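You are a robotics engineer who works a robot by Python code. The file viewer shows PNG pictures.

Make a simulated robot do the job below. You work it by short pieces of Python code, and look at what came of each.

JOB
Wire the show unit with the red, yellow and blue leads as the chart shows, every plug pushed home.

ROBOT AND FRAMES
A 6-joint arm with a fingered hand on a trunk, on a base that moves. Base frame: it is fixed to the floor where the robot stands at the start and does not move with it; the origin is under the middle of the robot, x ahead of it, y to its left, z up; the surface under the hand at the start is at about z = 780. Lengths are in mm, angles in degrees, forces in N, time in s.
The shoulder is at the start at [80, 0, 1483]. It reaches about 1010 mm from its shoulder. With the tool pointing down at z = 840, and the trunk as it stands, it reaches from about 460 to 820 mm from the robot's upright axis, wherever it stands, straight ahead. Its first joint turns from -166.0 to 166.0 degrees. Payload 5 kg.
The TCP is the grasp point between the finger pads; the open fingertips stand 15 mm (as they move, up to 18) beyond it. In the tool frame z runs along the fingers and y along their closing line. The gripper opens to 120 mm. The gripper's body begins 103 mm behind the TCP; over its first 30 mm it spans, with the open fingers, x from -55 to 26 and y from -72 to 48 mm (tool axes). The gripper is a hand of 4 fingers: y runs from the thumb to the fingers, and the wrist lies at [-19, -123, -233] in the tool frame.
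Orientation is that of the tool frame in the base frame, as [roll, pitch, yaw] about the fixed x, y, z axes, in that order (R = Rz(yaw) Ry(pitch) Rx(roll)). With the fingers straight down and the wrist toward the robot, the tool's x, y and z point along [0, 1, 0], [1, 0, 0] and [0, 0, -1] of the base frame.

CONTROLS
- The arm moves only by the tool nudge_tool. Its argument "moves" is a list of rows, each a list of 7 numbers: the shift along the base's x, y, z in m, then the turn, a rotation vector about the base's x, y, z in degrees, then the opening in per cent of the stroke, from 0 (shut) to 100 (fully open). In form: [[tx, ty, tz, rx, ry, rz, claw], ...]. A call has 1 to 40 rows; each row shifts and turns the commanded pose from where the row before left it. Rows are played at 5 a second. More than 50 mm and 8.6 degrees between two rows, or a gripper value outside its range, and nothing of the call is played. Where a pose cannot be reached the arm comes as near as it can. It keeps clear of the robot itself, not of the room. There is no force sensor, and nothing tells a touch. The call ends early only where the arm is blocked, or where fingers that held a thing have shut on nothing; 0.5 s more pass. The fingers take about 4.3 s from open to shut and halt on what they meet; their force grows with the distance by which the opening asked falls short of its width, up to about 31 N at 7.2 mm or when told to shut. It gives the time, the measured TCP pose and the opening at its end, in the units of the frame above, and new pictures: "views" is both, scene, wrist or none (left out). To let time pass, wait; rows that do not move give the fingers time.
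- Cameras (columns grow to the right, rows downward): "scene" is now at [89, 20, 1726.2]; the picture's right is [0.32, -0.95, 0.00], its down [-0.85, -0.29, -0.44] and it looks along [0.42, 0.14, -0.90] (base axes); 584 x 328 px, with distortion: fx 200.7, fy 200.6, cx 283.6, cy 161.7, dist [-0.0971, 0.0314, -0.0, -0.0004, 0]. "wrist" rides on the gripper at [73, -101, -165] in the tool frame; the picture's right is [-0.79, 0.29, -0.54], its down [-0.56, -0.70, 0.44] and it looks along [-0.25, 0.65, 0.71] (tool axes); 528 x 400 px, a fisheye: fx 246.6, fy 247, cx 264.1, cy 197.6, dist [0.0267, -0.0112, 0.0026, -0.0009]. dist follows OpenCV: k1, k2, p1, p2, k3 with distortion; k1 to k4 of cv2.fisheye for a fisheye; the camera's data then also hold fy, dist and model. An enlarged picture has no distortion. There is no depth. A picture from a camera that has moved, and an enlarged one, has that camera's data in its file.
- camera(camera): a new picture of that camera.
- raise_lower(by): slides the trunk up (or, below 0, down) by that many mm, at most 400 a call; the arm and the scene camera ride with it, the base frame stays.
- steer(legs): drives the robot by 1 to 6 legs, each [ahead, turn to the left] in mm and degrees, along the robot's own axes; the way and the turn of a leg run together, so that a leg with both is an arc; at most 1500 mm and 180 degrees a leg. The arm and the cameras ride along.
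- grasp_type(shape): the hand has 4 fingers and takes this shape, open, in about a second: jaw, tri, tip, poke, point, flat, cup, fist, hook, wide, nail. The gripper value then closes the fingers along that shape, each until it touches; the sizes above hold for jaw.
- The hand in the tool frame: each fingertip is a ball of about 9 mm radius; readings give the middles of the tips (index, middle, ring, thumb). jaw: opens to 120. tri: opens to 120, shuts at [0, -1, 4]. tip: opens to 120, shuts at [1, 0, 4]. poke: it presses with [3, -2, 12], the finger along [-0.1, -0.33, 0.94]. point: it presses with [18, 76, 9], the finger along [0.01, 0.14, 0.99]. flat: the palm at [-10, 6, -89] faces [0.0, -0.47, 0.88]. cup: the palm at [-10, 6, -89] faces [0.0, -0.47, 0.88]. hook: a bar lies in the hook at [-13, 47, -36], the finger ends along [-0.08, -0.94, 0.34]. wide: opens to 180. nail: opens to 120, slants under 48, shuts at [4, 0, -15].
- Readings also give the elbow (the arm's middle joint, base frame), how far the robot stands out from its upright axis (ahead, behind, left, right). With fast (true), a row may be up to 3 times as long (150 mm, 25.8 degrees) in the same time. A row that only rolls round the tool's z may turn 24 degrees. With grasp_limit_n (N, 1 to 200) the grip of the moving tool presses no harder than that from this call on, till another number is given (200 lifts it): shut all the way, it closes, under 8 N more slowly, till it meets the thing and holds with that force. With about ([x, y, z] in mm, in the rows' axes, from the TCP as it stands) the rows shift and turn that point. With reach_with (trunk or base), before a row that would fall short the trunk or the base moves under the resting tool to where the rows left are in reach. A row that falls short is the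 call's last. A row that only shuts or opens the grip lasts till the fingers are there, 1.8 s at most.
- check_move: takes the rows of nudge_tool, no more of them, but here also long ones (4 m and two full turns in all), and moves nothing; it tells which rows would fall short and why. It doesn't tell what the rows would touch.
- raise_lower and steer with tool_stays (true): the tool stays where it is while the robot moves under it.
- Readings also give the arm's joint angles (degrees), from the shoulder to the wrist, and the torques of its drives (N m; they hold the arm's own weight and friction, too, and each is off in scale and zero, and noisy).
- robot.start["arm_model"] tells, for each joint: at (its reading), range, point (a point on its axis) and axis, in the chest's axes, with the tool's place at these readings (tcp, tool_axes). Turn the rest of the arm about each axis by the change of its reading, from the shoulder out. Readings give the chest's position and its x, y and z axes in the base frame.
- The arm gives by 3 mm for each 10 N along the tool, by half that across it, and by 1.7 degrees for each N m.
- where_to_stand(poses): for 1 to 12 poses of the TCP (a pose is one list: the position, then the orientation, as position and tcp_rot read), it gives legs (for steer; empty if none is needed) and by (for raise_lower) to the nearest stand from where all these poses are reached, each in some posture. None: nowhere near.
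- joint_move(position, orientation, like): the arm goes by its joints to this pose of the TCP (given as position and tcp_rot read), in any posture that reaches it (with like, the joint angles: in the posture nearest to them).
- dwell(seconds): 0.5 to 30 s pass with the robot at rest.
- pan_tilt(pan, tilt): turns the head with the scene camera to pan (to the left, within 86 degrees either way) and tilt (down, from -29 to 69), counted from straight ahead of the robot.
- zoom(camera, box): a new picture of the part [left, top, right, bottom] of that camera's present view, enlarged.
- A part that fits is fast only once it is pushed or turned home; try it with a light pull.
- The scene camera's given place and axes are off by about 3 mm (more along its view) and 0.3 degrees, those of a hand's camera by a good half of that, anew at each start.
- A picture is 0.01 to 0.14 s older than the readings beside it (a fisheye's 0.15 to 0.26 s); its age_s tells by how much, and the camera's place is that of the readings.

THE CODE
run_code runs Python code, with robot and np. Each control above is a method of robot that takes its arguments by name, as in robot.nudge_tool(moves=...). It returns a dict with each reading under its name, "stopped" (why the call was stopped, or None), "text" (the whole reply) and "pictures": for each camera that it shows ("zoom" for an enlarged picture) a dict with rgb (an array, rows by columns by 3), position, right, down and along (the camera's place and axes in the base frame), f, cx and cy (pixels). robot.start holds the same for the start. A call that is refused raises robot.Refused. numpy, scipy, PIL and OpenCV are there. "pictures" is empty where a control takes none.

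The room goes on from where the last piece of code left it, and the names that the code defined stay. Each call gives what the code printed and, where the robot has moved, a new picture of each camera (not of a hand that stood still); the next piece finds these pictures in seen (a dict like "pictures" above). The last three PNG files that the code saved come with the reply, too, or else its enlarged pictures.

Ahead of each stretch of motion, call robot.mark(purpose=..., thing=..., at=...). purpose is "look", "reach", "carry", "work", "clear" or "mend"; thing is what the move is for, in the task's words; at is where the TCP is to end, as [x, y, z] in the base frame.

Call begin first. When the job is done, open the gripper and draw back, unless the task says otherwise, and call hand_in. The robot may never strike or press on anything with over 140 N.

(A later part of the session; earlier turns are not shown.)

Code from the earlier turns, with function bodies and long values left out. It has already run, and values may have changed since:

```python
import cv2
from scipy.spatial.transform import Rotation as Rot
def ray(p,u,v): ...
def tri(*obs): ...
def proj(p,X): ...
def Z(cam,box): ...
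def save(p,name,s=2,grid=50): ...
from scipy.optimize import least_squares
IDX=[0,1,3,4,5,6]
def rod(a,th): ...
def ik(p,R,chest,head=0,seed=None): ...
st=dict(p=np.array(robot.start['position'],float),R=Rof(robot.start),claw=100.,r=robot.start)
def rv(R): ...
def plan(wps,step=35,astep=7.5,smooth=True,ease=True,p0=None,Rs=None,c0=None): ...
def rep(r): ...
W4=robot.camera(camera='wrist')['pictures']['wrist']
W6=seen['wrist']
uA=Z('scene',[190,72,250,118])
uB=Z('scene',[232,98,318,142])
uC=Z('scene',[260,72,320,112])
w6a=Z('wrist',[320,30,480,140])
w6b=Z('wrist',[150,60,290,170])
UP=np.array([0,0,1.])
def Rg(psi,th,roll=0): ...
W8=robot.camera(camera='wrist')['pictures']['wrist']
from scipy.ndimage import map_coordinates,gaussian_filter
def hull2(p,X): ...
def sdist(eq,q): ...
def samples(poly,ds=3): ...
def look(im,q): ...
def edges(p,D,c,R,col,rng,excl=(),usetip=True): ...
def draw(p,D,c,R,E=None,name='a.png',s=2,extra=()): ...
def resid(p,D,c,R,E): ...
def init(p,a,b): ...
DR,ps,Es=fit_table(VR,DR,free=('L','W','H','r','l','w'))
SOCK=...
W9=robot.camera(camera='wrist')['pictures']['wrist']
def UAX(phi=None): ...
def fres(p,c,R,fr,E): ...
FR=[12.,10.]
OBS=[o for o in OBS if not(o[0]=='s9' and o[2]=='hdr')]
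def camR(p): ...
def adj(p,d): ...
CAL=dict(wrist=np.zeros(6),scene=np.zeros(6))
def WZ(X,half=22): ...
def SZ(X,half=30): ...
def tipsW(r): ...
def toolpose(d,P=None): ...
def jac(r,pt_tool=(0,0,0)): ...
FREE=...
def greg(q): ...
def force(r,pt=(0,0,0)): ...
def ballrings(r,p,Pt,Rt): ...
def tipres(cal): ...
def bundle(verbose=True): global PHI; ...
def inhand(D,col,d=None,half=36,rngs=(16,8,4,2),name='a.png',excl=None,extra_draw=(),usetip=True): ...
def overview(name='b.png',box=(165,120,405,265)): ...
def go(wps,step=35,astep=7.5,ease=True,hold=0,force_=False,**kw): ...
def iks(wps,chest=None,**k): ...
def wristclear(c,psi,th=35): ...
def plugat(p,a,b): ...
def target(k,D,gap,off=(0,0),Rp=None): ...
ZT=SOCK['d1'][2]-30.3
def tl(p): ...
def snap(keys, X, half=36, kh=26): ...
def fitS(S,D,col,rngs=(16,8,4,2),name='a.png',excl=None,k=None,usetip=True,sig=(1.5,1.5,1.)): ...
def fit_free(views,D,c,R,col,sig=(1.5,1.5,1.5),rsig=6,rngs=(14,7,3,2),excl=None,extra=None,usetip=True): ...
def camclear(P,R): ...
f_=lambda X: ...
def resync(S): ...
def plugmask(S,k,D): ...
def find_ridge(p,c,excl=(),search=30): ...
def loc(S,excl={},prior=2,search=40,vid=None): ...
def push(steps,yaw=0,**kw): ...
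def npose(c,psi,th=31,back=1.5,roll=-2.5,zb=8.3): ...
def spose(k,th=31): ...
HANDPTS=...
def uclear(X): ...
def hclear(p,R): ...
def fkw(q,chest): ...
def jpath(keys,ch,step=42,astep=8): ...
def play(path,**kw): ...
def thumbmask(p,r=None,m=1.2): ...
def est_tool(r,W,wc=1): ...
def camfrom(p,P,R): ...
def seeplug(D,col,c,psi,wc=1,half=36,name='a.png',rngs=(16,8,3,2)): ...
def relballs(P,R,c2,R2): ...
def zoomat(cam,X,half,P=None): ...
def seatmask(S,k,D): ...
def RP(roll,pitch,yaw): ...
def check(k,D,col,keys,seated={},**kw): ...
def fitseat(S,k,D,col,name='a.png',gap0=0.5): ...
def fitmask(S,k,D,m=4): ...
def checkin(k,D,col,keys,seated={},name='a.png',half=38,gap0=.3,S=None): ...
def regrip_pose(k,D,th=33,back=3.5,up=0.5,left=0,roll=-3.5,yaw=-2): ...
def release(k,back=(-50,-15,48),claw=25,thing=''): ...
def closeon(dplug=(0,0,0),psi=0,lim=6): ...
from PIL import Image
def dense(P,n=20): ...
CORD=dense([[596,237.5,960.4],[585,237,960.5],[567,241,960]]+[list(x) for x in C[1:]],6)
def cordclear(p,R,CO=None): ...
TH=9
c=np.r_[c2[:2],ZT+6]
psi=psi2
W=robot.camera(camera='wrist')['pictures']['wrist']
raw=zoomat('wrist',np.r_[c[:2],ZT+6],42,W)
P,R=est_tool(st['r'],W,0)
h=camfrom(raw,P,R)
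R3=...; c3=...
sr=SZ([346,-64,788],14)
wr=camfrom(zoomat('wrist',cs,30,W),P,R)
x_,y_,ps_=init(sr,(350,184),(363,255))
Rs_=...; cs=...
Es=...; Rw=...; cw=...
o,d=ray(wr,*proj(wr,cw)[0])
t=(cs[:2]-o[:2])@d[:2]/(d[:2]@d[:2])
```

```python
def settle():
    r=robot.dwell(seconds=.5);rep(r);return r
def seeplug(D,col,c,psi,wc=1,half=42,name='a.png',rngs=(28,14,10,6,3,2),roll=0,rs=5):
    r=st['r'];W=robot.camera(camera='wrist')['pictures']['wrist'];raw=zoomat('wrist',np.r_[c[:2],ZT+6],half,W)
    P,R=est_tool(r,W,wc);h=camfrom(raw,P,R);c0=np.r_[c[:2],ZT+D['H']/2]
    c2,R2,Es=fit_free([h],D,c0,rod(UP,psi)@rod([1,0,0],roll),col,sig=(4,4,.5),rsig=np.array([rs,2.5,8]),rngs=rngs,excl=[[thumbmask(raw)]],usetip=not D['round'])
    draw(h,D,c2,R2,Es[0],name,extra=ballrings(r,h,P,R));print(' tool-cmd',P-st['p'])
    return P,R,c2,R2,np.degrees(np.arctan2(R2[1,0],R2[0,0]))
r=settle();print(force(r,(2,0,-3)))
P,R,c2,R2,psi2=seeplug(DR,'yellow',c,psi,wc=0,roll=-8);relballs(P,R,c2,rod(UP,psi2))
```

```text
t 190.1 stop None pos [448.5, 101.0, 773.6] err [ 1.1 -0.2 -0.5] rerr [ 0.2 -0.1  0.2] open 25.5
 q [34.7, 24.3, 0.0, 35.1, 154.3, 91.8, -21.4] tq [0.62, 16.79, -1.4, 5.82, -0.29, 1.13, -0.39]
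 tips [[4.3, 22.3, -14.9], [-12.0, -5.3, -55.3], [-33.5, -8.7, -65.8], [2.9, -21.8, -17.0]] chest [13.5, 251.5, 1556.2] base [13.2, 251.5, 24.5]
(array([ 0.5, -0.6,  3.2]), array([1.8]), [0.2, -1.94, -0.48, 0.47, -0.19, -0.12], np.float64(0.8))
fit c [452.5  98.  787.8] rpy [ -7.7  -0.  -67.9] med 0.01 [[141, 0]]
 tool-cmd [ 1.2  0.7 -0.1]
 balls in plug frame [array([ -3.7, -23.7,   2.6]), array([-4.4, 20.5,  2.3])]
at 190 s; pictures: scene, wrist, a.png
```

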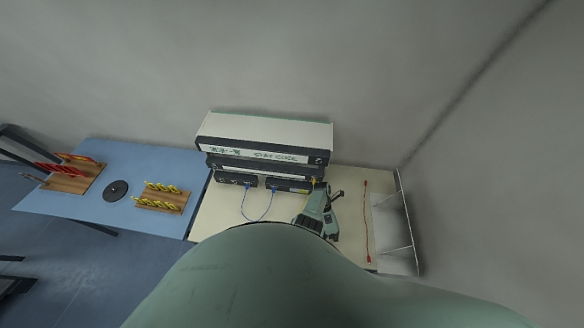

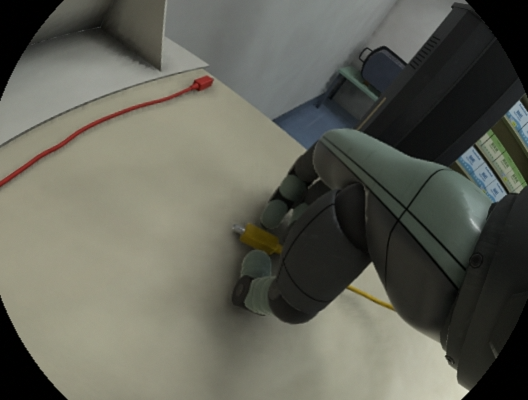

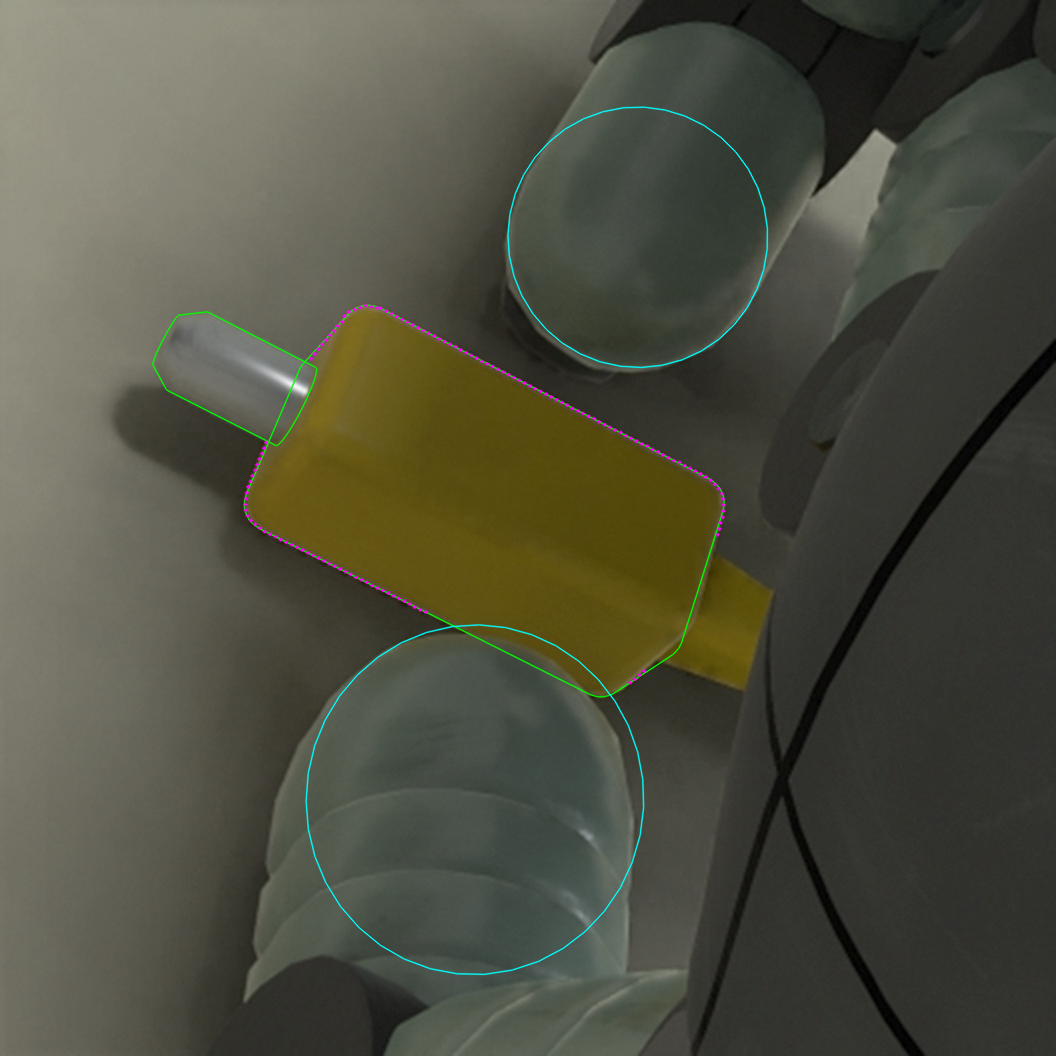

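```python
c=np.r_[c2[:2],ZT+6];psi=psi2
r=closeon((1.0,-.3,-.4),psi);r=settle()
P,R,c2,R2,psi2=seeplug(DR,'yellow',c,psi,wc=0,roll=-4);relballs(P,R,c2,R2)
G=dict(c=R.T@(c2-P),R=R.T@R2,up=3);print(G['c'],rv(Rg(0,TH,0)@G['R']))
```

```text
t 192.0 stop None pos [448.6, 100.8, 774.8] err [1.1 0.6 1.1] rerr [ 0.2 -0.1  0.2] open 6.6
 q [34.8, 24.7, 0.0, 34.2, 154.2, 91.4, -21.3] tq [0.74, 17.79, -1.95, 5.48, -0.7, 1.27, -0.29]
 tips [[5.1, 11.3, -13.9], [-12.1, -5.0, -63.1], [-33.2, -8.4, -71.7], [2.8, -16.3, -16.2]] chest [13.1, 251.7, 1556.1] base [13.2, 251.5, 24.5]
(array([0.7, 0.6, 2. ]), array([0.3]), [0.32, -1.04, -0.77, 0.05, -0.05, -0.02], np.float64(0.8))
t 192.5 stop None pos [448.6, 100.8, 774.8] err [1.1 0.6 1.1] rerr [ 0.2 -0.1  0.2] open 6.7
 q [34.8, 24.7, 0.0, 34.2, 154.2, 91.4, -21.3] tq [0.81, 17.43, -1.83, 5.62, -0.62, 1.2, -0.33]
 tips [[5.1, 11.3, -13.9], [-12.6, -4.1, -67.8], [-32.4, -6.7, -76.4], [2.8, -16.3, -16.2]] chest [13.2, 251.7, 1556.1] base [13.2, 251.5, 24.5]
fit c [454.2  98.6 788.4] rpy [ -4.6   1.3 -63.7] med 0.27 [[118, 0]]
 tool-cmd [1.5 0.6 0.9]
 balls in plug frame [array([ -2.5, -14.6,   0.1]), array([-2.4, 13.1,  2.8])]
[  6.   -3.4 -13.2] [-1.8  0.8  5.6]
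at 192 s; pictures: scene, wrist, a.png
```

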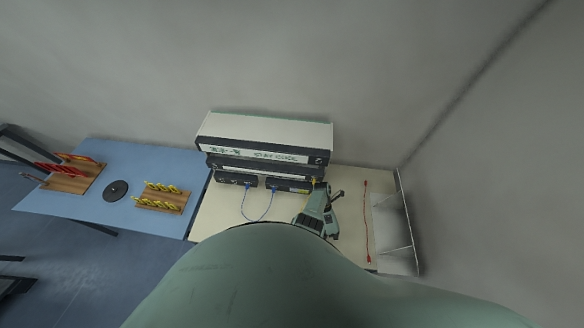

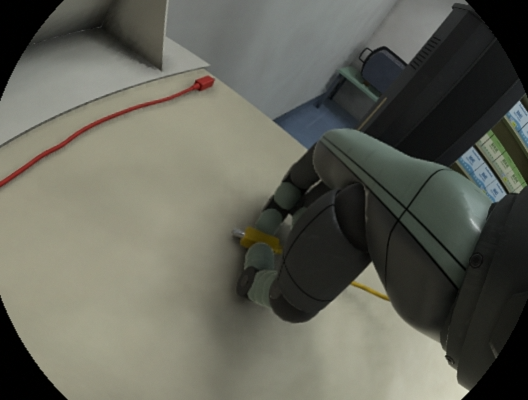

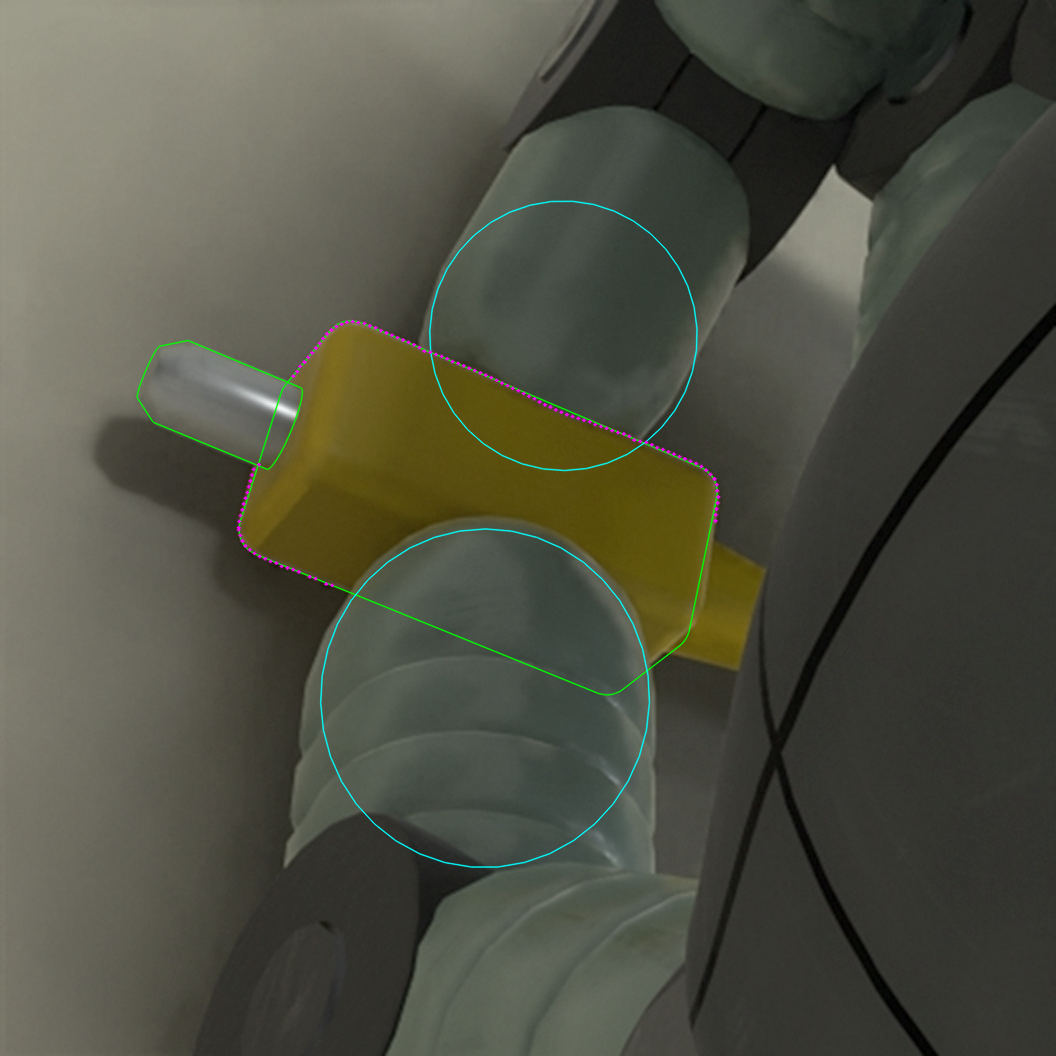

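```python
st['p'],st['R']=P,R
RpH=RP(0,0,0);P1,R1=target('hdr',DR,14,Rp=RpH);P0,_=target('hdr',DR,50,(-12,-3),Rp=RpH)
wps=[(st['p']+[0,0,20],None,None,10),([445,115,885],Rg(-56,TH,-2)),([470,165,1025],Rg(-28,TH,0)),(P0,R1),(P1,R1,None,18)]
cl=[(cordclear(p,R,CORD[:24])[0],hclear(p,R)[0]) for p,R,_ in plan(wps)];print(cl);iks(wps)
Ph,Rh=target('hdr',DR,-18,Rp=RpH);print(ik(Ph,Rh,[13.2,251.5,1556],24.5,seed=np.array([14,16,0,104,136,109,-98.]))[0])
```

```text
[(2, 15), (7, 15), (14, 15), (40, 26), (70, 37), (93, 47), (82, 39), (80, 37), (90, 42), (102, 62), (102, 74), (104, 86), (113, 72), (124, 56), (125, 40), (126, 29), (126, 23)]
[[ 449.  101.  778.   35.   24.   37.  154.   93.  -22.    0.]
 [ 449.  101.  785.   35.   23.   40.  154.   95.  -23.    0.]
 [ 449.  101.  794.   35.   21.   44.  154.   97.  -24.    0.]
 [ 448.  106.  827.   33.   15.   60.  152.  104.  -31.    0.]
 [ 446.  111.  861.   32.   11.   71.  149.  109.  -38.    0.]
 [ 447.  118.  894.   30.    8.   81.  147.  112.  -45.    0.]
 [ 452.  129.  925.   28.    6.   89.  144.  114.  -53.    0.]
 [ 458.  140.  956.   26.    4.   97.  142.  115.  -60.    5.]
 [ 463.  152.  988.   25.    3.  104.  140.  115.  -67.   10.]
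 [ 469.  163. 1019.   23.    2.  110.  139.  115.  -74.   14.]
 [ 487.  177. 1040.   21.    3.  112.  138.  115.  -81.   12.]
 [ 509.  192. 1058.   19.    5.  113.  138.  115.  -87.    8.]
 [ 530.  207. 1076.   18.    8.  114.  139.  115.  -93.    3.]
 [ 550.  220. 1091.   17.   10.  114.  140.  115.  -98.    0.]
 [ 566.  227. 1093.   17.   12.  111.  140.  114.  -98.    0.]
 [ 577.  232. 1094.   16.   14.  109.  140.  114.  -97.    0.]
 [ 583.  234. 1094.   16.   15.  108.  140.  114.  -97.    0.]]
(array([ 16.2,  18.7,   0. , 102.2, 140.2, 112.6, -95.4]), np.float64(2.9936132704796723e-13))
at 192 s; pictures: none, as the robot has not moved
```

```python
for ro in (10,0,-10,-20,-30):
    o=[]
    for g in (50,14,-18):
        Ph,Rh=target('hdr',DR,g,Rp=RP(ro,0,0));o.append(ik(Ph,Rh,[13.2,251.5,1556],24.5,seed=np.array([14,16,0,104,136,109,-98.]))[0][0][IDX])
    Ph,Rh=target('hdr',DR,-9.3,Rp=RP(ro,0,0))
    print(ro,o,[round(uclear(Ph+Rh@np.array(x))-rr) for x,rr in HANDPTS])
```

```text
10 [array([ 21. ,   9.1, 117.7, 150.5, 115. , -97.4]), array([ 21. ,  14.5, 110.8, 150.7, 115. , -96.6]), array([ 20.9,  19.4, 104.2, 151.1, 115. , -95.7])] [7, 2, 9, 34, 63, 29, -1, 29, 47, 46, 96, 149, 133, 136]
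0 [array([ 15.5,   9.6, 115. , 139. , 115. , -97.5]), array([ 15.9,  14.7, 108.3, 139.6, 114.3, -96.6]), array([ 16.2,  18.7, 102.2, 140.2, 112.6, -95.4])] [7, 2, 9, 37, 64, 34, -1, 23, 47, 43, 87, 133, 119, 123]
-10 [array([ 10.6,   9.2, 111.5, 128.5, 113. , -96.4]), array([ 11.4,  13.8, 105.1, 129.2, 111.4, -95.4]), array([ 12. ,  17.9,  99.1, 129.9, 109.8, -94.2])] [7, 2, 9, 39, 66, 37, -1, 16, 47, 38, 75, 111, 99, 104]
-20 [array([  6.5,   8.5, 107.1, 118.7, 110.6, -94.2]), array([  7.6,  13.2, 100.8, 119.5, 108.9, -93.2]), array([  8.4,  17.4,  94.7, 120.2, 107.3, -91.9])] [7, 2, 10, 41, 66, 37, -1, 8, 47, 32, 61, 84, 75, 81]
-30 [array([  3.2,   8.1, 101.6, 109.5, 108.6, -91.4]), array([  4.5,  12.8,  95.3, 110.2, 106.9, -90.3]), array([  5.5,  17.1,  89.2, 110.9, 105.4, -88.9])] [7, 2, 13, 42, 66, 35, -1, 2, 47, 24, 44, 54, 46, 54]
at 192 s; pictures: none, as the robot has not moved
```

```python
RpH=RP(-10,0,0);P1,R1=target('hdr',DR,14,Rp=RpH);P0,R0_=target('hdr',DR,50,(-12,-3),Rp=RP(-12,-3,0))
wps=[(st['p']+[0,0,20],None,None,10),([445,115,885],Rg(-56,13,-5)),([470,165,1025],Rg(-28,19,-12)),(P0,R0_),(P1,R1,None,18)]
cl=[(cordclear(p,R,CORD[:24])[0],hclear(p,R)[0]) for p,R,_ in plan(wps)];print(cl);iks(wps)
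if min(b for a,b in cl)>10:
    robot.mark(purpose='carry',thing='yellow lead plug to header IN',at=P1.tolist())
    r=go(wps,grasp_limit_n=20);r=settle();FREE.append((r['joint angles'],r['joint torques']))
    S=snap(['hdr'],SOCK['hdr']-UAX()[:,0]*24,44,kh=24); loc(S); fitS(S,DR,'yellow',k='hdr',excl=[[thumbmask(S['plug'])]],usetip=False,rngs=(28,16,8,4,2))
```

```text
[(2, 15), (7, 15), (14, 15), (34, 24), (60, 35), (79, 42), (77, 37), (71, 37), (79, 41), (96, 54), (98, 61), (99, 69), (107, 74), (119, 57), (120, 40), (122, 29), (123, 23)]
[[ 449.  101.  778.   35.   24.   37.  154.   93.  -22.    0.]
 [ 449.  101.  785.   35.   23.   40.  154.   95.  -23.    0.]
 [ 449.  101.  794.   35.   21.   44.  154.   97.  -24.    0.]
 [ 448.  106.  826.   33.   16.   58.  151.  104.  -30.    0.]
 [ 446.  111.  859.   30.   12.   69.  147.  108.  -35.    0.]
 [ 446.  117.  892.   28.    8.   78.  143.  112.  -41.    0.]
 [ 452.  128.  923.   24.    6.   85.  138.  113.  -47.    0.]
 [ 457.  140.  954.   21.    4.   92.  134.  115.  -53.    0.]
 [ 463.  151.  985.   18.    3.   98.  130.  115.  -59.    1.]
 [ 468.  162. 1016.   15.    2.  104.  126.  115.  -66.    0.]
 [ 486.  175. 1038.   13.    2.  107.  125.  114.  -73.    0.]
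 [ 508.  190. 1056.   12.    4.  109.  125.  112.  -80.    0.]
 [ 530.  204. 1075.   11.    5.  111.  126.  110.  -88.    0.]
 [ 551.  217. 1091.   11.    8.  111.  128.  109.  -94.    0.]
 [ 567.  224. 1093.   11.   11.  109.  128.  110.  -95.    0.]
 [ 578.  229. 1094.   11.   13.  106.  129.  111.  -95.    0.]
 [ 583.  232. 1095.   11.   14.  105.  129.  111.  -95.    0.]]
t 196.4 stop None pos [583.9, 231.8, 1092.7] err [ 0.6  0.3 -2.3] rerr [-0.1 -0.1 -0.2] open 5.5
 q [11.5, 13.8, 0.0, 104.8, 129.2, 111.1, -95.1] tq [0.97, 16.59, -1.3, 8.47, -1.16, -0.62, -0.29]
 tips [[5.3, 10.5, -14.7], [-11.8, -2.7, -68.4], [-32.3, -4.8, -78.4], [3.1, -15.3, -16.8]] chest [13.4, 251.6, 1556.1] base [13.2, 251.5, 24.5]
t 196.9 stop None pos [583.7, 231.7, 1092.8] err [ 0.4  0.2 -2.2] rerr [-0.1 -0.  -0. ] open 5.5
 q [11.5, 13.7, 0.0, 104.9, 129.2, 111.1, -95.1] tq [0.28, 16.79, -1.86, 8.68, -1.25, -0.46, -0.27]
 tips [[5.3, 10.5, -14.7], [-11.8, -2.7, -68.4], [-32.3, -4.8, -78.4], [3.1, -15.3, -16.8]] chest [13.3, 251.6, 1556.1] base [13.2, 251.5, 24.5]
skip hdr [0, 0, 0, 0]
skip hdr [0, 5, 0, 0]
loc dp [0. 0. 0.] dr [0.0, 0.0, 0.0] rms 0.0 []
fit c [ 587.4  237.1 1107. ] rpy [-12.2  -3.4   0.4] med 0.25 [[101, 0]]
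 in tool [  6.8  -3.5 -12.8] change [ 0.8 -0.  -0.2] [-2.  -2.7 -4.2] | tool-cmd [-0.3  0.3 -1.2] [-0.3 -0.  -0.1]
 TIP (in,left,up) [-13.53, -1.19, -0.1] face [-22.8, -0.58, -0.65] roll,pitch,yaw [-12.3  -3.   -4.1]
at 197 s; pictures: scene, wrist, a.png
```

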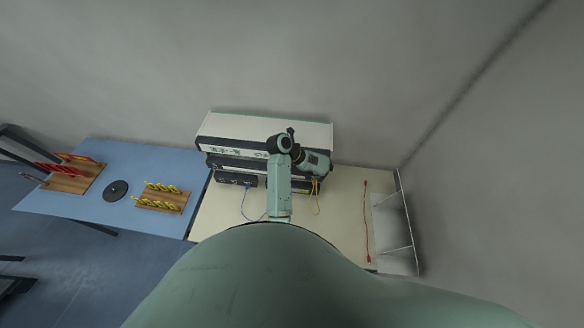

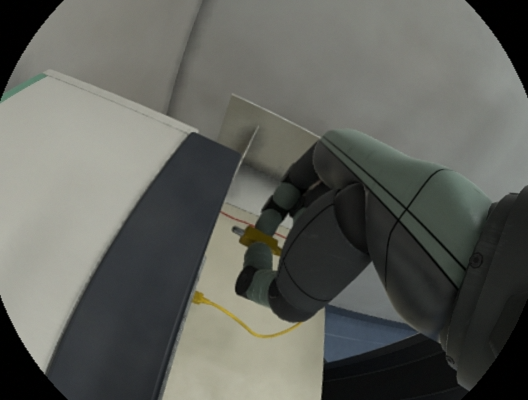

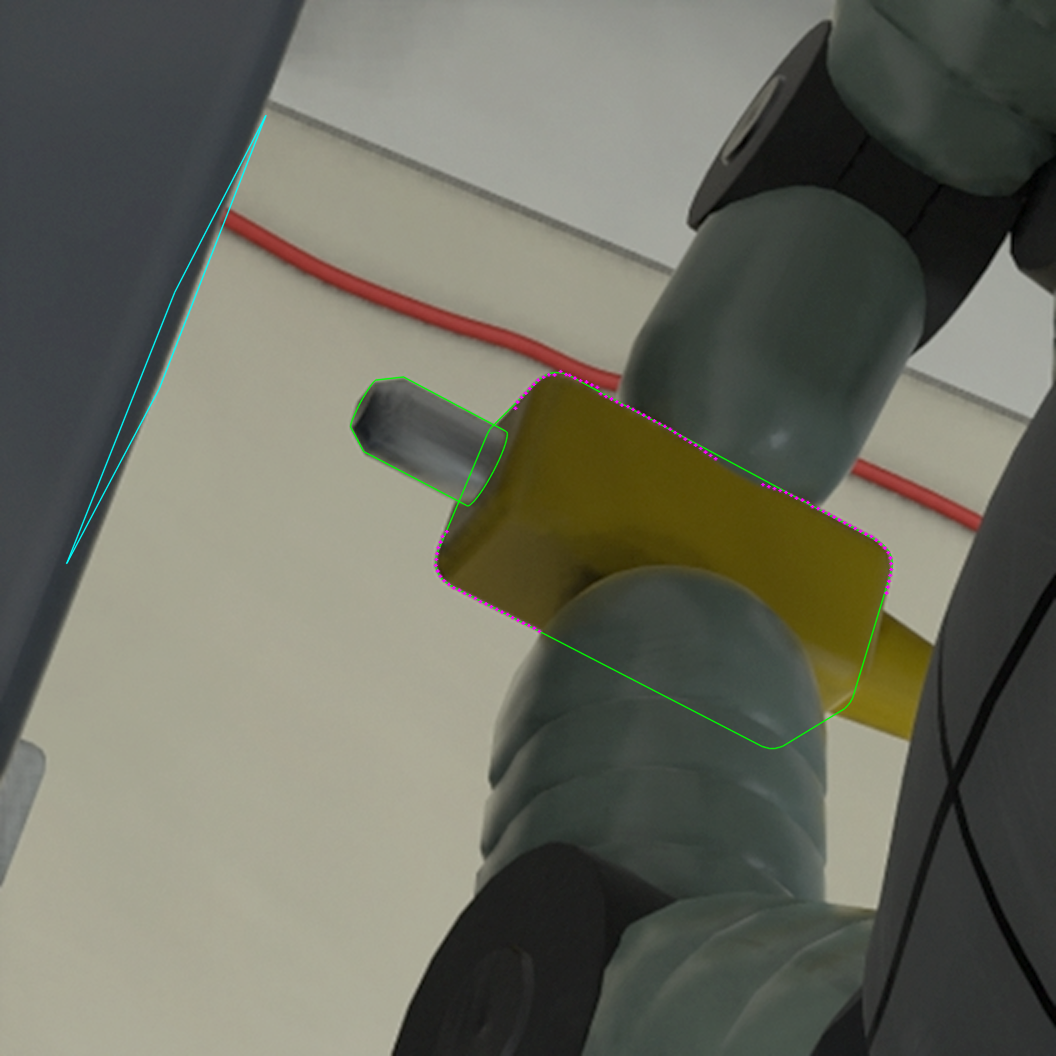

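```python
sz=SZ(SOCK['hdr']+[-5,-10,10],22);save(sz,'a.png')
W=robot.camera(camera='wrist')['pictures']['wrist']
wc_=adj(Z('wrist',[175,115,255,195]),CAL['wrist']);save(wc_,'b.png')
print([(o[0],o[1],o[2]) for o in OBS if o[2]=='hdr'])
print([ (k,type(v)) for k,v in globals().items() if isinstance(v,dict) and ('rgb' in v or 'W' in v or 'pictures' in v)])
```

```text
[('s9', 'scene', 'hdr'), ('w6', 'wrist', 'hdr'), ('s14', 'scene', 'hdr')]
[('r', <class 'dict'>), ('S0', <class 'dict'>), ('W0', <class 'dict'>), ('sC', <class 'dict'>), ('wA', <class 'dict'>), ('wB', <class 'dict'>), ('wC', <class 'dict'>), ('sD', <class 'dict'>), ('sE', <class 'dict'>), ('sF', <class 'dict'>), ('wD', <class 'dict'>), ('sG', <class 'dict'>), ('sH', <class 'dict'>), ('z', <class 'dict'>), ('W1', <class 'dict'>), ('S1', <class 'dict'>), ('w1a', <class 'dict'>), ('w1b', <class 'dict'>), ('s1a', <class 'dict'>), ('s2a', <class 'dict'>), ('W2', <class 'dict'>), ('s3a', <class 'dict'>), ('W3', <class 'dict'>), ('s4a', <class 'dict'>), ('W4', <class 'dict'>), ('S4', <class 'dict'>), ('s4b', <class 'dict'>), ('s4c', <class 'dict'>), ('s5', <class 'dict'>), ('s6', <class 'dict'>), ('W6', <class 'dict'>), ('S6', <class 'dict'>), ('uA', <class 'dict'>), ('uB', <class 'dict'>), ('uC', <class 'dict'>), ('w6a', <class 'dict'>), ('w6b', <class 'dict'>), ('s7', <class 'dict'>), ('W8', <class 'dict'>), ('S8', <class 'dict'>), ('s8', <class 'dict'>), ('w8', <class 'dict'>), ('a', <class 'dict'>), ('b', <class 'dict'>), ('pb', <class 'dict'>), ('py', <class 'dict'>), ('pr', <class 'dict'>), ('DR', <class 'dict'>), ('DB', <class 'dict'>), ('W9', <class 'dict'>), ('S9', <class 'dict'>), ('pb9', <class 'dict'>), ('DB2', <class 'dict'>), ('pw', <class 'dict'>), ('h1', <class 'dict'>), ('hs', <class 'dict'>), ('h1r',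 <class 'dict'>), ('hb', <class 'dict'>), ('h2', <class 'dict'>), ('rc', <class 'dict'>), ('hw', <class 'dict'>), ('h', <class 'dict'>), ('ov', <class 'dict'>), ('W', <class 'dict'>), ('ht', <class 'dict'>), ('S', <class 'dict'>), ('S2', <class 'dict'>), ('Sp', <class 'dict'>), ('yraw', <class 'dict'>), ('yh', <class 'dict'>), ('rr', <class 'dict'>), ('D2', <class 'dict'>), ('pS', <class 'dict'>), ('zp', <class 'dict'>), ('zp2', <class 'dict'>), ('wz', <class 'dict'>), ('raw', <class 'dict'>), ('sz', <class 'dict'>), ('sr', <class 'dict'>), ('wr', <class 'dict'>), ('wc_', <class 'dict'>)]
at 197 s; pictures: a.png, b.png
```

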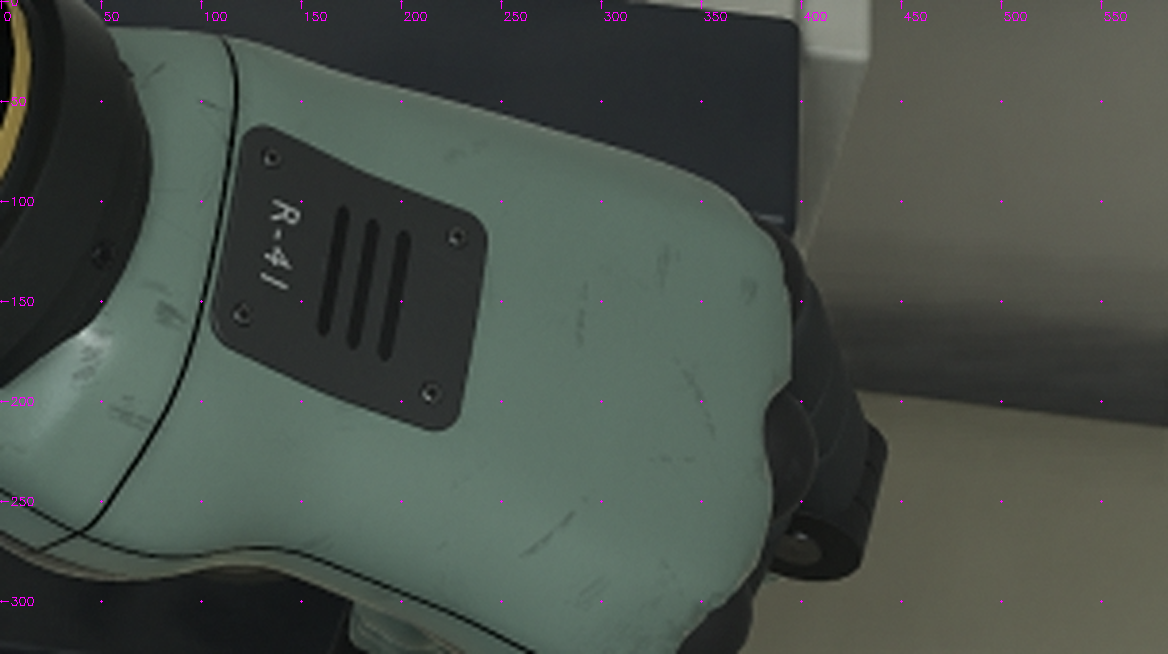

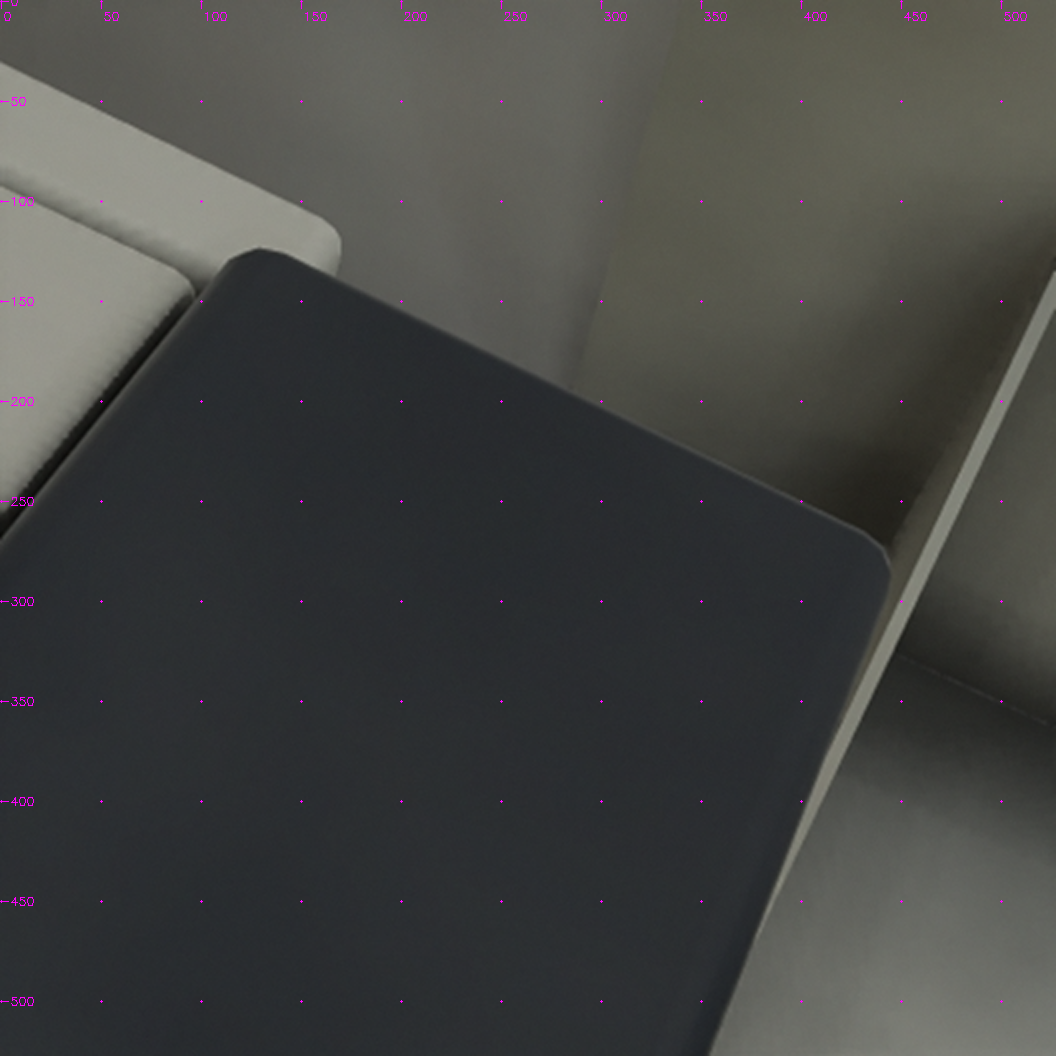

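```python
hs_=[o for o in OBS if o[2]=='hdr']
ims=[o[3]['rgb'] for o in hs_]+[uA['rgb'],uB['rgb'],uC['rgb'],w6a['rgb'],w6b['rgb'],W6['rgb'],W8['rgb'],W9['rgb'],W4['rgb']]
M=np.zeros((3*400,4*440,3),np.uint8)
for i,im in enumerate(ims):
    s_=min(440/im.shape[1],400/im.shape[0]);t=cv2.resize(im,None,fx=s_,fy=s_,interpolation=cv2.INTER_AREA);M[i//4*400:i//4*400+t.shape[0],i%4*440:i%4*440+t.shape[1]]=t
Image.fromarray(M).save('a.png')
print(FR,CAL)
```

```text
[12.0, 10.0] {'wrist': array([ 2. ,  1.5, -0.2, -0.1,  0.1, -0.1]), 'scene': array([ 1.2, -1.4, -5.4,  0. ,  0.1,  0.2])}
at 197 s; pictures: a.png
```

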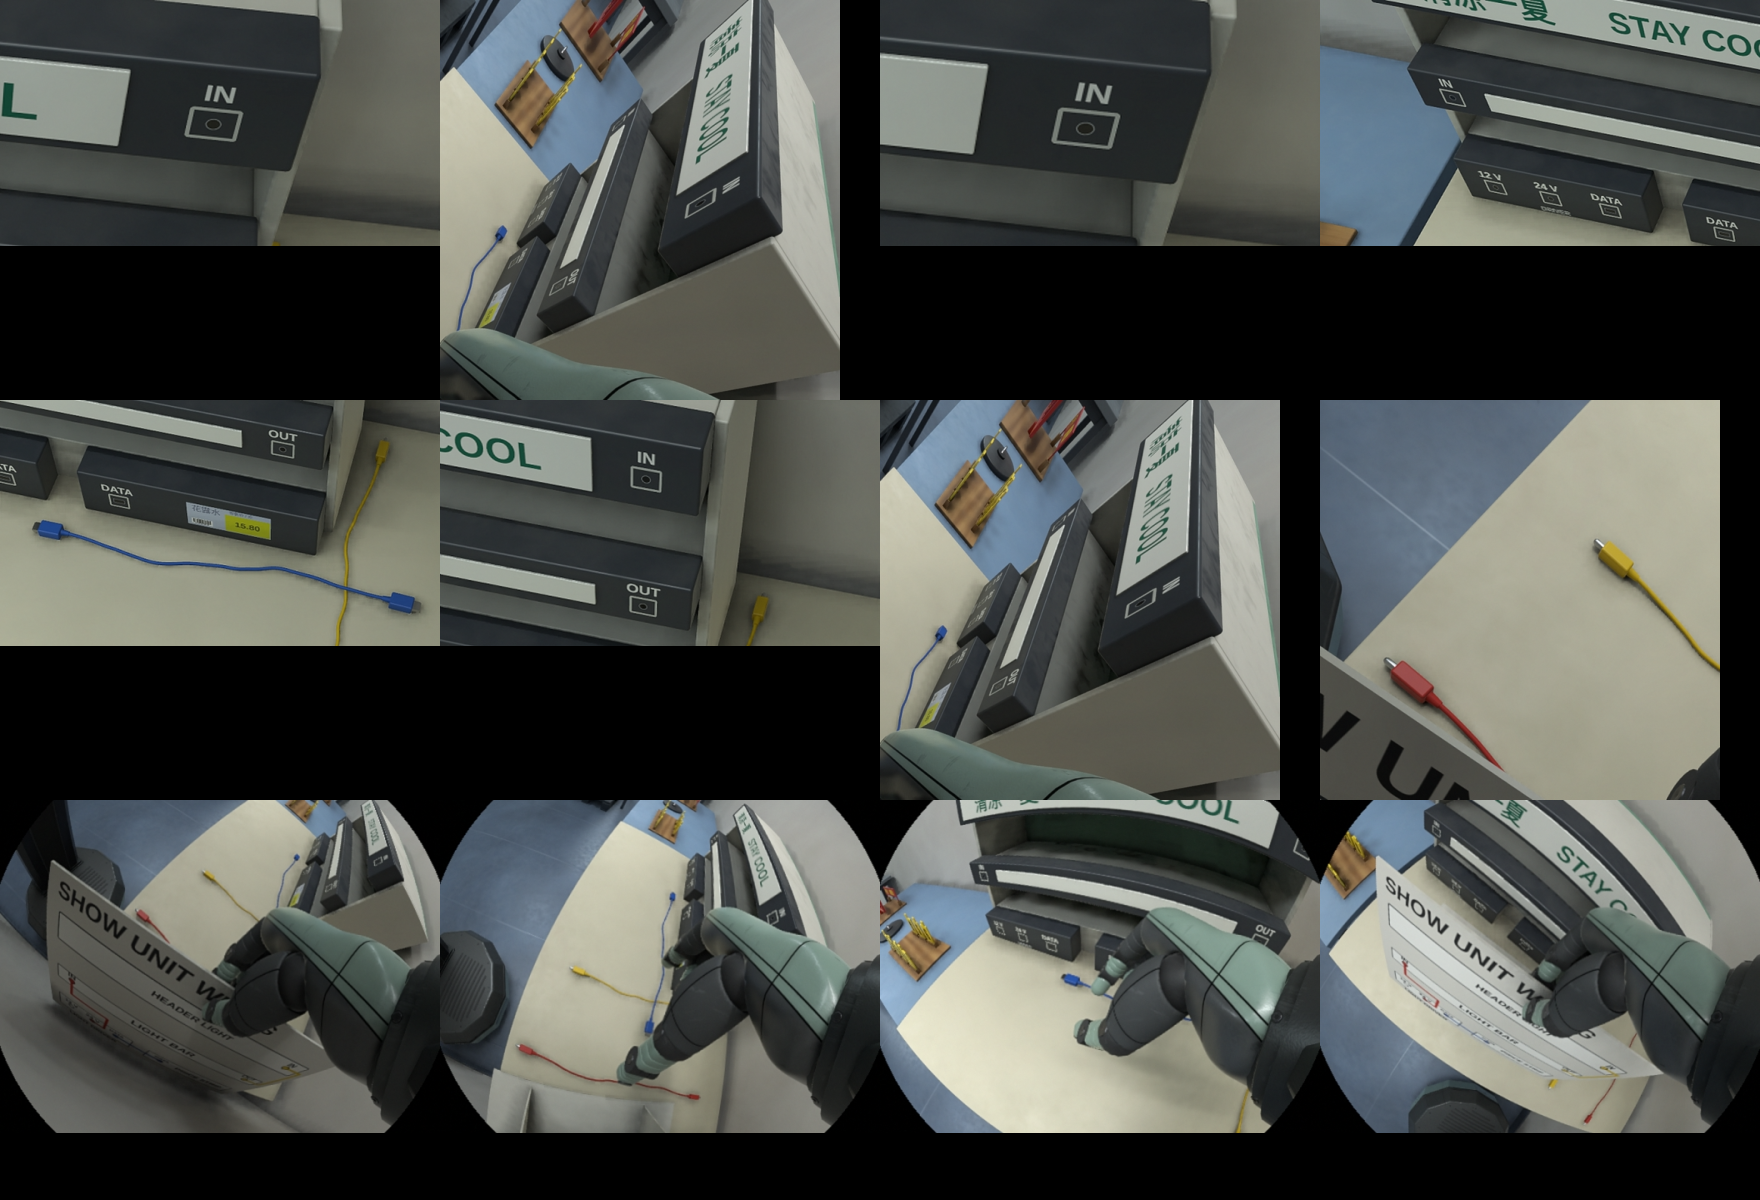

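```python
_sp=np.array([[np.cos(a)*np.cos(e),np.sin(a)*np.cos(e),np.sin(e)] for a in np.radians(np.arange(0,360,10)) for e in np.radians(np.arange(-90,91,10))])
def hbox(b,Ll=160):
    a,t,bt,d,r_=b;o=[]
    for x,sx in((r_,-1),(d-r_,1)):
        for y,sy in((-a+r_,-1),(Ll,1)):
            for z,sz_ in((-bt+r_,-1),(t-r_,1)):
                m=(_sp*[sx,sy,sz_]>=-1e-6).all(1);o.append(_sp[m]*r_+[x,y,z])
    return np.vstack(o)@UAX().T+SOCK['hdr']
def hedges(p,b,rng,thr=6):
    im=gaussian_filter(p['rgb'].astype(float),(.7,.7,0));poly,_=hull2(p,hbox(b));q,n=samples(poly)
    _,e2=hull2(p,hbox(b,130));m=(q.min(1)>6)&(q[:,0]<im.shape[1]-7)&(q[:,1]<im.shape[0]-7)&(sdist(e2,q)<.3);q,n=q[m],n[m]
    s=np.arange(-rng,rng+.01,.25);Qs=q[:,None]+s[None,:,None]*n[:,None]
    g=(look(im,Qs+n[:,None]*.8)-look(im,Qs-n[:,None]*.8)).mean(-1);j=(g*np.exp(-(s/rng)**2/2)).argmax(1);i=np.arange(len(q))
    return Qs[i,j][(g[i,j]>thr)&(j>0)&(j<len(s)-1)]
x=np.r_[42,38,38,38,2,np.zeros(18)]
cams=lambda x:[adj(o[3],CAL[o[1]]+x[5+6*i:11+6*i]) for i,o in enumerate(hs_)]
def f(x,Es):
    o=[]
    for p,ob,E in zip(cams(x),hs_,Es):
        o.append(fres(p,SOCK['hdr'],UAX(),FR,ob[4])*2)
        if len(E): o.append(sdist(hull2(p,hbox(x[:5]))[1],E))
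    return np.concatenate(o+[x[5:]/np.tile([2,2,2,.25,.25,.25],3),(x[:5]-[42,38,38,38,2])/[5,5,5,5,.5]])
x=least_squares(f,x,args=([[],[],[]],)).x
for rng in (8,4,2,1.5):
    Es=[hedges(p,x[:5],rng) for p in cams(x)];s_=least_squares(f,x,args=(Es,),loss='cauchy',f_scale=.5,max_nfev=25);x=s_.x;print(np.round(x[:5],2).tolist(),[len(e) for e in Es],np.median(np.abs(s_.fun)))
HB=x[:5];print(np.round(x[5:].reshape(3,6),2).tolist())
def hdraw(p,E,b,s=2):
    im=cv2.resize(p['rgb'],None,fx=s,fy=s,interpolation=cv2.INTER_CUBIC)
    cv2.polylines(im,[np.round((np.clip(hull2(p,hbox(b))[0],-2e4,2e4)+.5)*s-.5).astype(np.int32)],True,(0,255,0),1)
    for e in E: cv2.circle(im,tuple(np.round((e+.5)*s-.5).astype(int)),1,(255,0,255),-1)
    return im
Image.fromarray(hdraw(cams(x)[2],Es[2],HB)).save('a.png');Image.fromarray(hdraw(cams(x)[1],Es[1],HB,4)[500:1600,1000:2000]).save('b.png')
```

```text
[44.6, 39.2, 41.25, 42.18, 2.34] [56, 111, 12] 0.1025838444402325
[44.35, 39.36, 42.06, 42.47, 0.87] [131, 114, 83] 0.1152071927993461
[44.55, 39.53, 43.15, 42.94, 1.84] [123, 109, 82] 0.07177647388264821
[44.58, 39.56, 43.58, 43.0, 1.99] [123, 111, 82] 0.02796686230897194
[[0.02, -0.14, -0.94, -0.01, 0.01, 0.06], [-4.38, 2.41, -3.82, -0.04, 0.1, 0.03], [0.65, 0.04, -0.02, 0.03, -0.04, 0.02]]
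at 197 s; pictures: a.png, b.png
```

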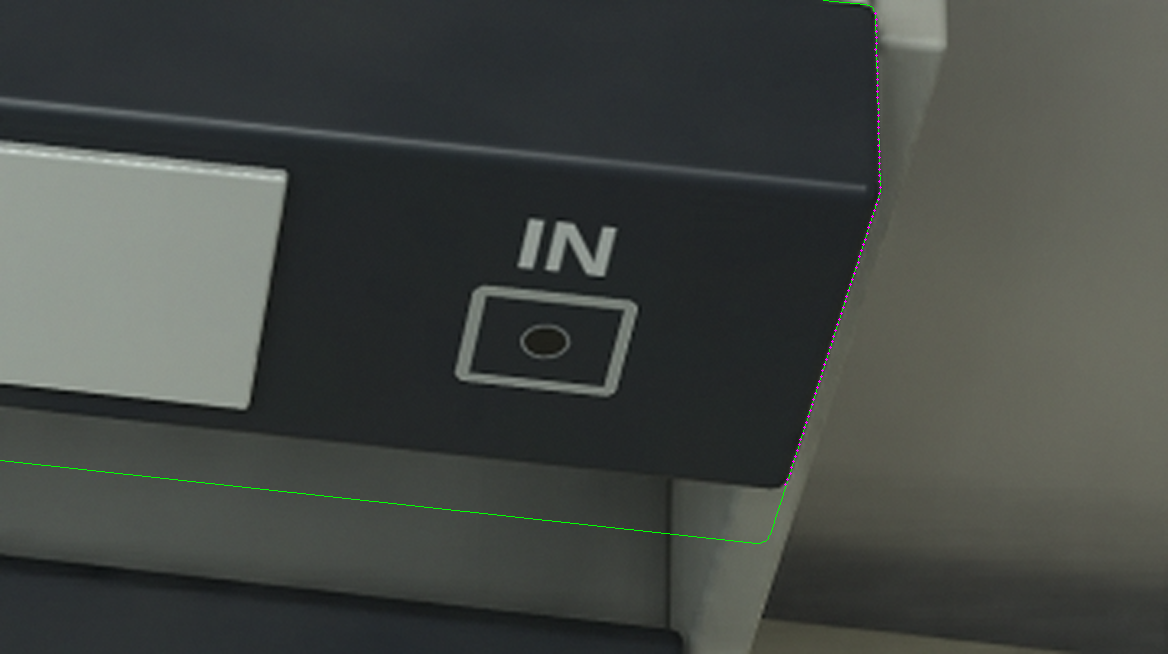

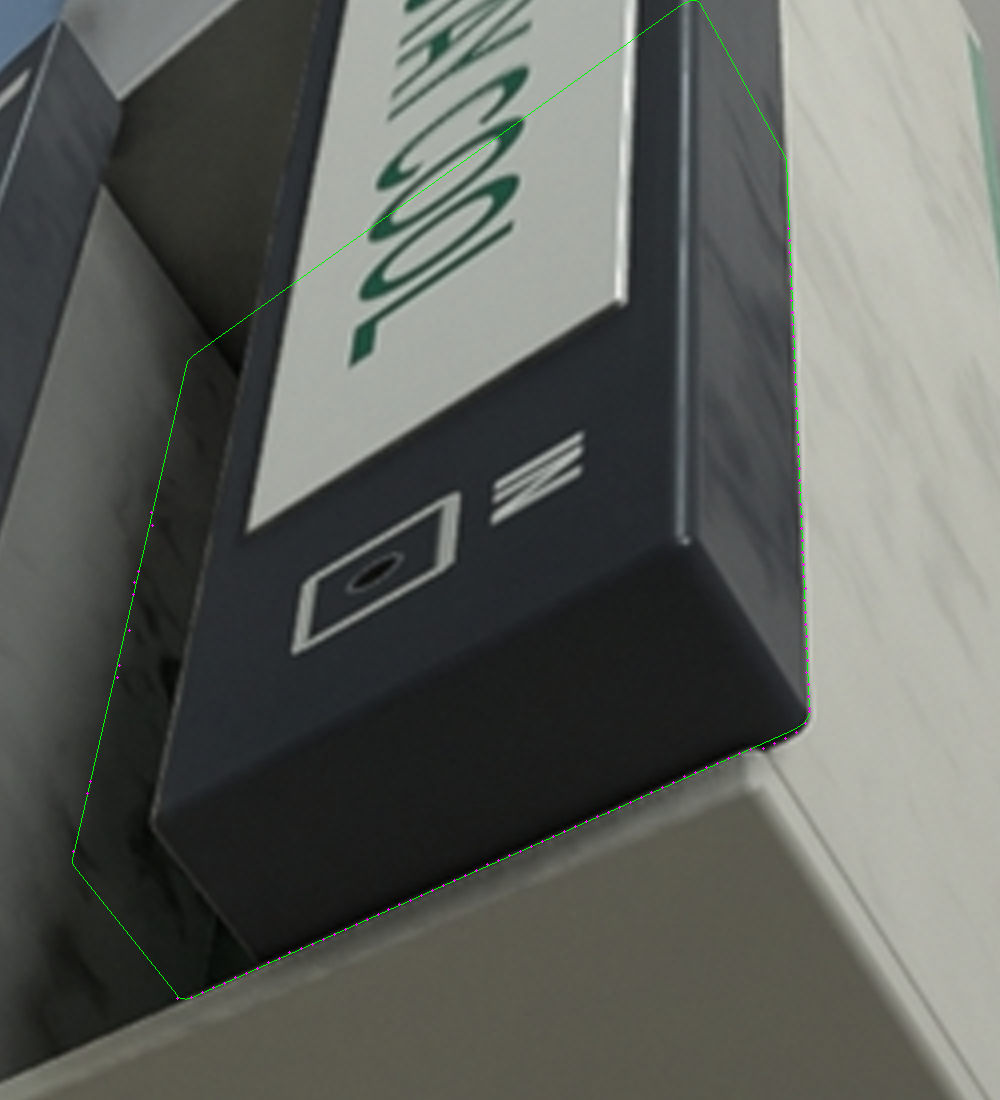

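```python
x[:5]=[44.7,39.5,29.5,44.5,2.2]
def f(x,Es):
    o=[]
    for p,ob,E in zip(cams(x),hs_,Es):
        o.append(fres(p,SOCK['hdr'],UAX(),FR,ob[4])*2)
        if len(E): o.append(sdist(hull2(p,hbox(x[:5]))[1],E))
    return np.concatenate(o+[np.tile(x[5:]/np.tile([2,2,2,.25,.25,.25],3)/6,9),(x[:5]-[45,40,30,45,2.2])/[5,5,5,5,1]])
for rng in (4,2,1.5):
    Es=[hedges(p,x[:5],rng,4) for p in cams(x)];e=Es[1];Es[1]=e[~((e[:,0]>(1000+255)/4)&(e[:,0]<(1000+765)/4)&(e[:,1]>(500+730)/4))]
    s_=least_squares(f,x,args=(Es,),loss='cauchy',f_scale=.5,max_nfev=25);x=s_.x;print(np.round(x[:5],2).tolist(),[len(e) for e in Es],np.median(np.abs(s_.fun)))
HB=x[:5].copy();print(np.round(x[5:].reshape(3,6),2).tolist())
Image.fromarray(hdraw(cams(x)[2],Es[2],HB)).save('a.png')
OUTC=SOCK['out']+UAX()@[-.15-DR['L']/2,.2,0];OUTR=UAX()@Rot.from_rotvec(np.radians([2.9,-.4,-.5])).as_matrix()
def snapH():
    W=robot.camera(camera='wrist')['pictures']['wrist'];U=UAX()
    return dict(W=W,plug=zoomat('wrist',SOCK['hdr']-U[:,0]*18,42,W),cor=zoomat('wrist',SOCK['hdr']+U@[22,-35,40],40,W),top=zoomat('wrist',SOCK['hdr']+U@[22,70,40],70,W),op=zoomat('wrist',OUTC-U[:,0]*10,20,W))
def locH(S,useplug=True,name='b.png'):
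    d=np.zeros(6)
    for rng in (14,6,3,2):
        ps=[adj(S[k],CAL['wrist']+d) for k in('cor','top')];Es=[hedges(p,HB,rng,8) for p in ps]
        po=adj(S['op'],CAL['wrist']+d);q=hull2(po,hbox(HB+[3,0,0,0,0])-UAX()[:,0]*2.5)[0];Ep=edges(po,DR,OUTC,OUTR,'yellow',rng*1.5,[np.clip(q,-1e5,1e5)],False)
        def f(d):
            o=[sdist(hull2(adj(S[k],CAL['wrist']+d),hbox(HB))[1],E)*.5 for k,E in zip(('cor','top'),Es)]
            if useplug and len(Ep[0]): o.append(resid(adj(S['op'],CAL['wrist']+d),DR,OUTC,OUTR,Ep)*.5)
            return np.concatenate(o+[np.tile(d/np.array([1.5,1.5,1.5,.2,.2,.2])/4,16)])
        s=least_squares(f,d+1e-3,loss='soft_l1' if rng>4 else 'cauchy',f_scale=.5,max_nfev=25);d=s.x
    M=camR(S['W']);print('locH dp',M@d[:3],'dr',np.round(M@d[3:],2).tolist(),[len(e) for e in Es],len(Ep[0]),np.median(np.abs(s.fun)).round(2))
    S['d']=CAL['wrist']+d;S['Pt'],S['Rt']=toolpose(S['d'],S['W'])
    draw(adj(S['op'],S['d']),DR,OUTC,OUTR,Ep[0],name);a=np.array(Image.open(name).resize((700,700)))
    Image.fromarray(np.hstack([cv2.resize(hdraw(adj(S[k],S['d']),E,HB),(700,700),interpolation=cv2.INTER_AREA) for k,E in zip(('cor','top'),Es)]+[a])).save(name)
S=snapH()
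for up_ in (False,True):
    locH(S,up_);fitS(S,DR,'yellow',k='hdr',excl=[[thumbmask(S['plug'])]],usetip=False,name='c.png')
```

```text
[44.72, 39.28, 30.13, 43.78, 2.42] [239, 78, 208] 0.10445758903919078
[44.74, 39.2, 30.17, 43.83, 2.47] [247, 79, 209] 0.06043122605561878
[44.73, 39.17, 30.14, 43.81, 2.4] [247, 79, 209] 0.028411692903851163
[[-0.28, 0.34, -1.21, 0.02, 0.03, 0.03], [-2.92, 1.71, -3.79, 0.04, -0.08, 0.13], [0.39, 0.56, 0.09, 0.07, -0.02, 0.03]]
locH dp [-1.9 -0.7 -0.7] dr [-0.91, 0.05, 0.03] [151, 326] 1 0.1
Traceback (most recent call last):
  File "code119", line 33, in <module>
    locH(S,up_);fitS(S,DR,'yellow',k='hdr',excl=[[thumbmask(S['plug'])]],usetip=False,name='c.png')
    ~~~~^^^^^^^
  File "code119", line 29, in locH
    draw(adj(S['op'],S['d']),DR,OUTC,OUTR,Ep[0],name);a=np.array(Image.open(name).resize((700,700)))
    ~~~~^^^^^^^^^^^^^^^^^^^^^^^^^^^^^^^^^^^^^^^^^^^^^
  File "code25", line 56, in draw
    if E:
       ^
ValueError: The truth value of an array with more than one element is ambiguous. Use a.any() or a.all()
at 197 s; pictures: a.png
```

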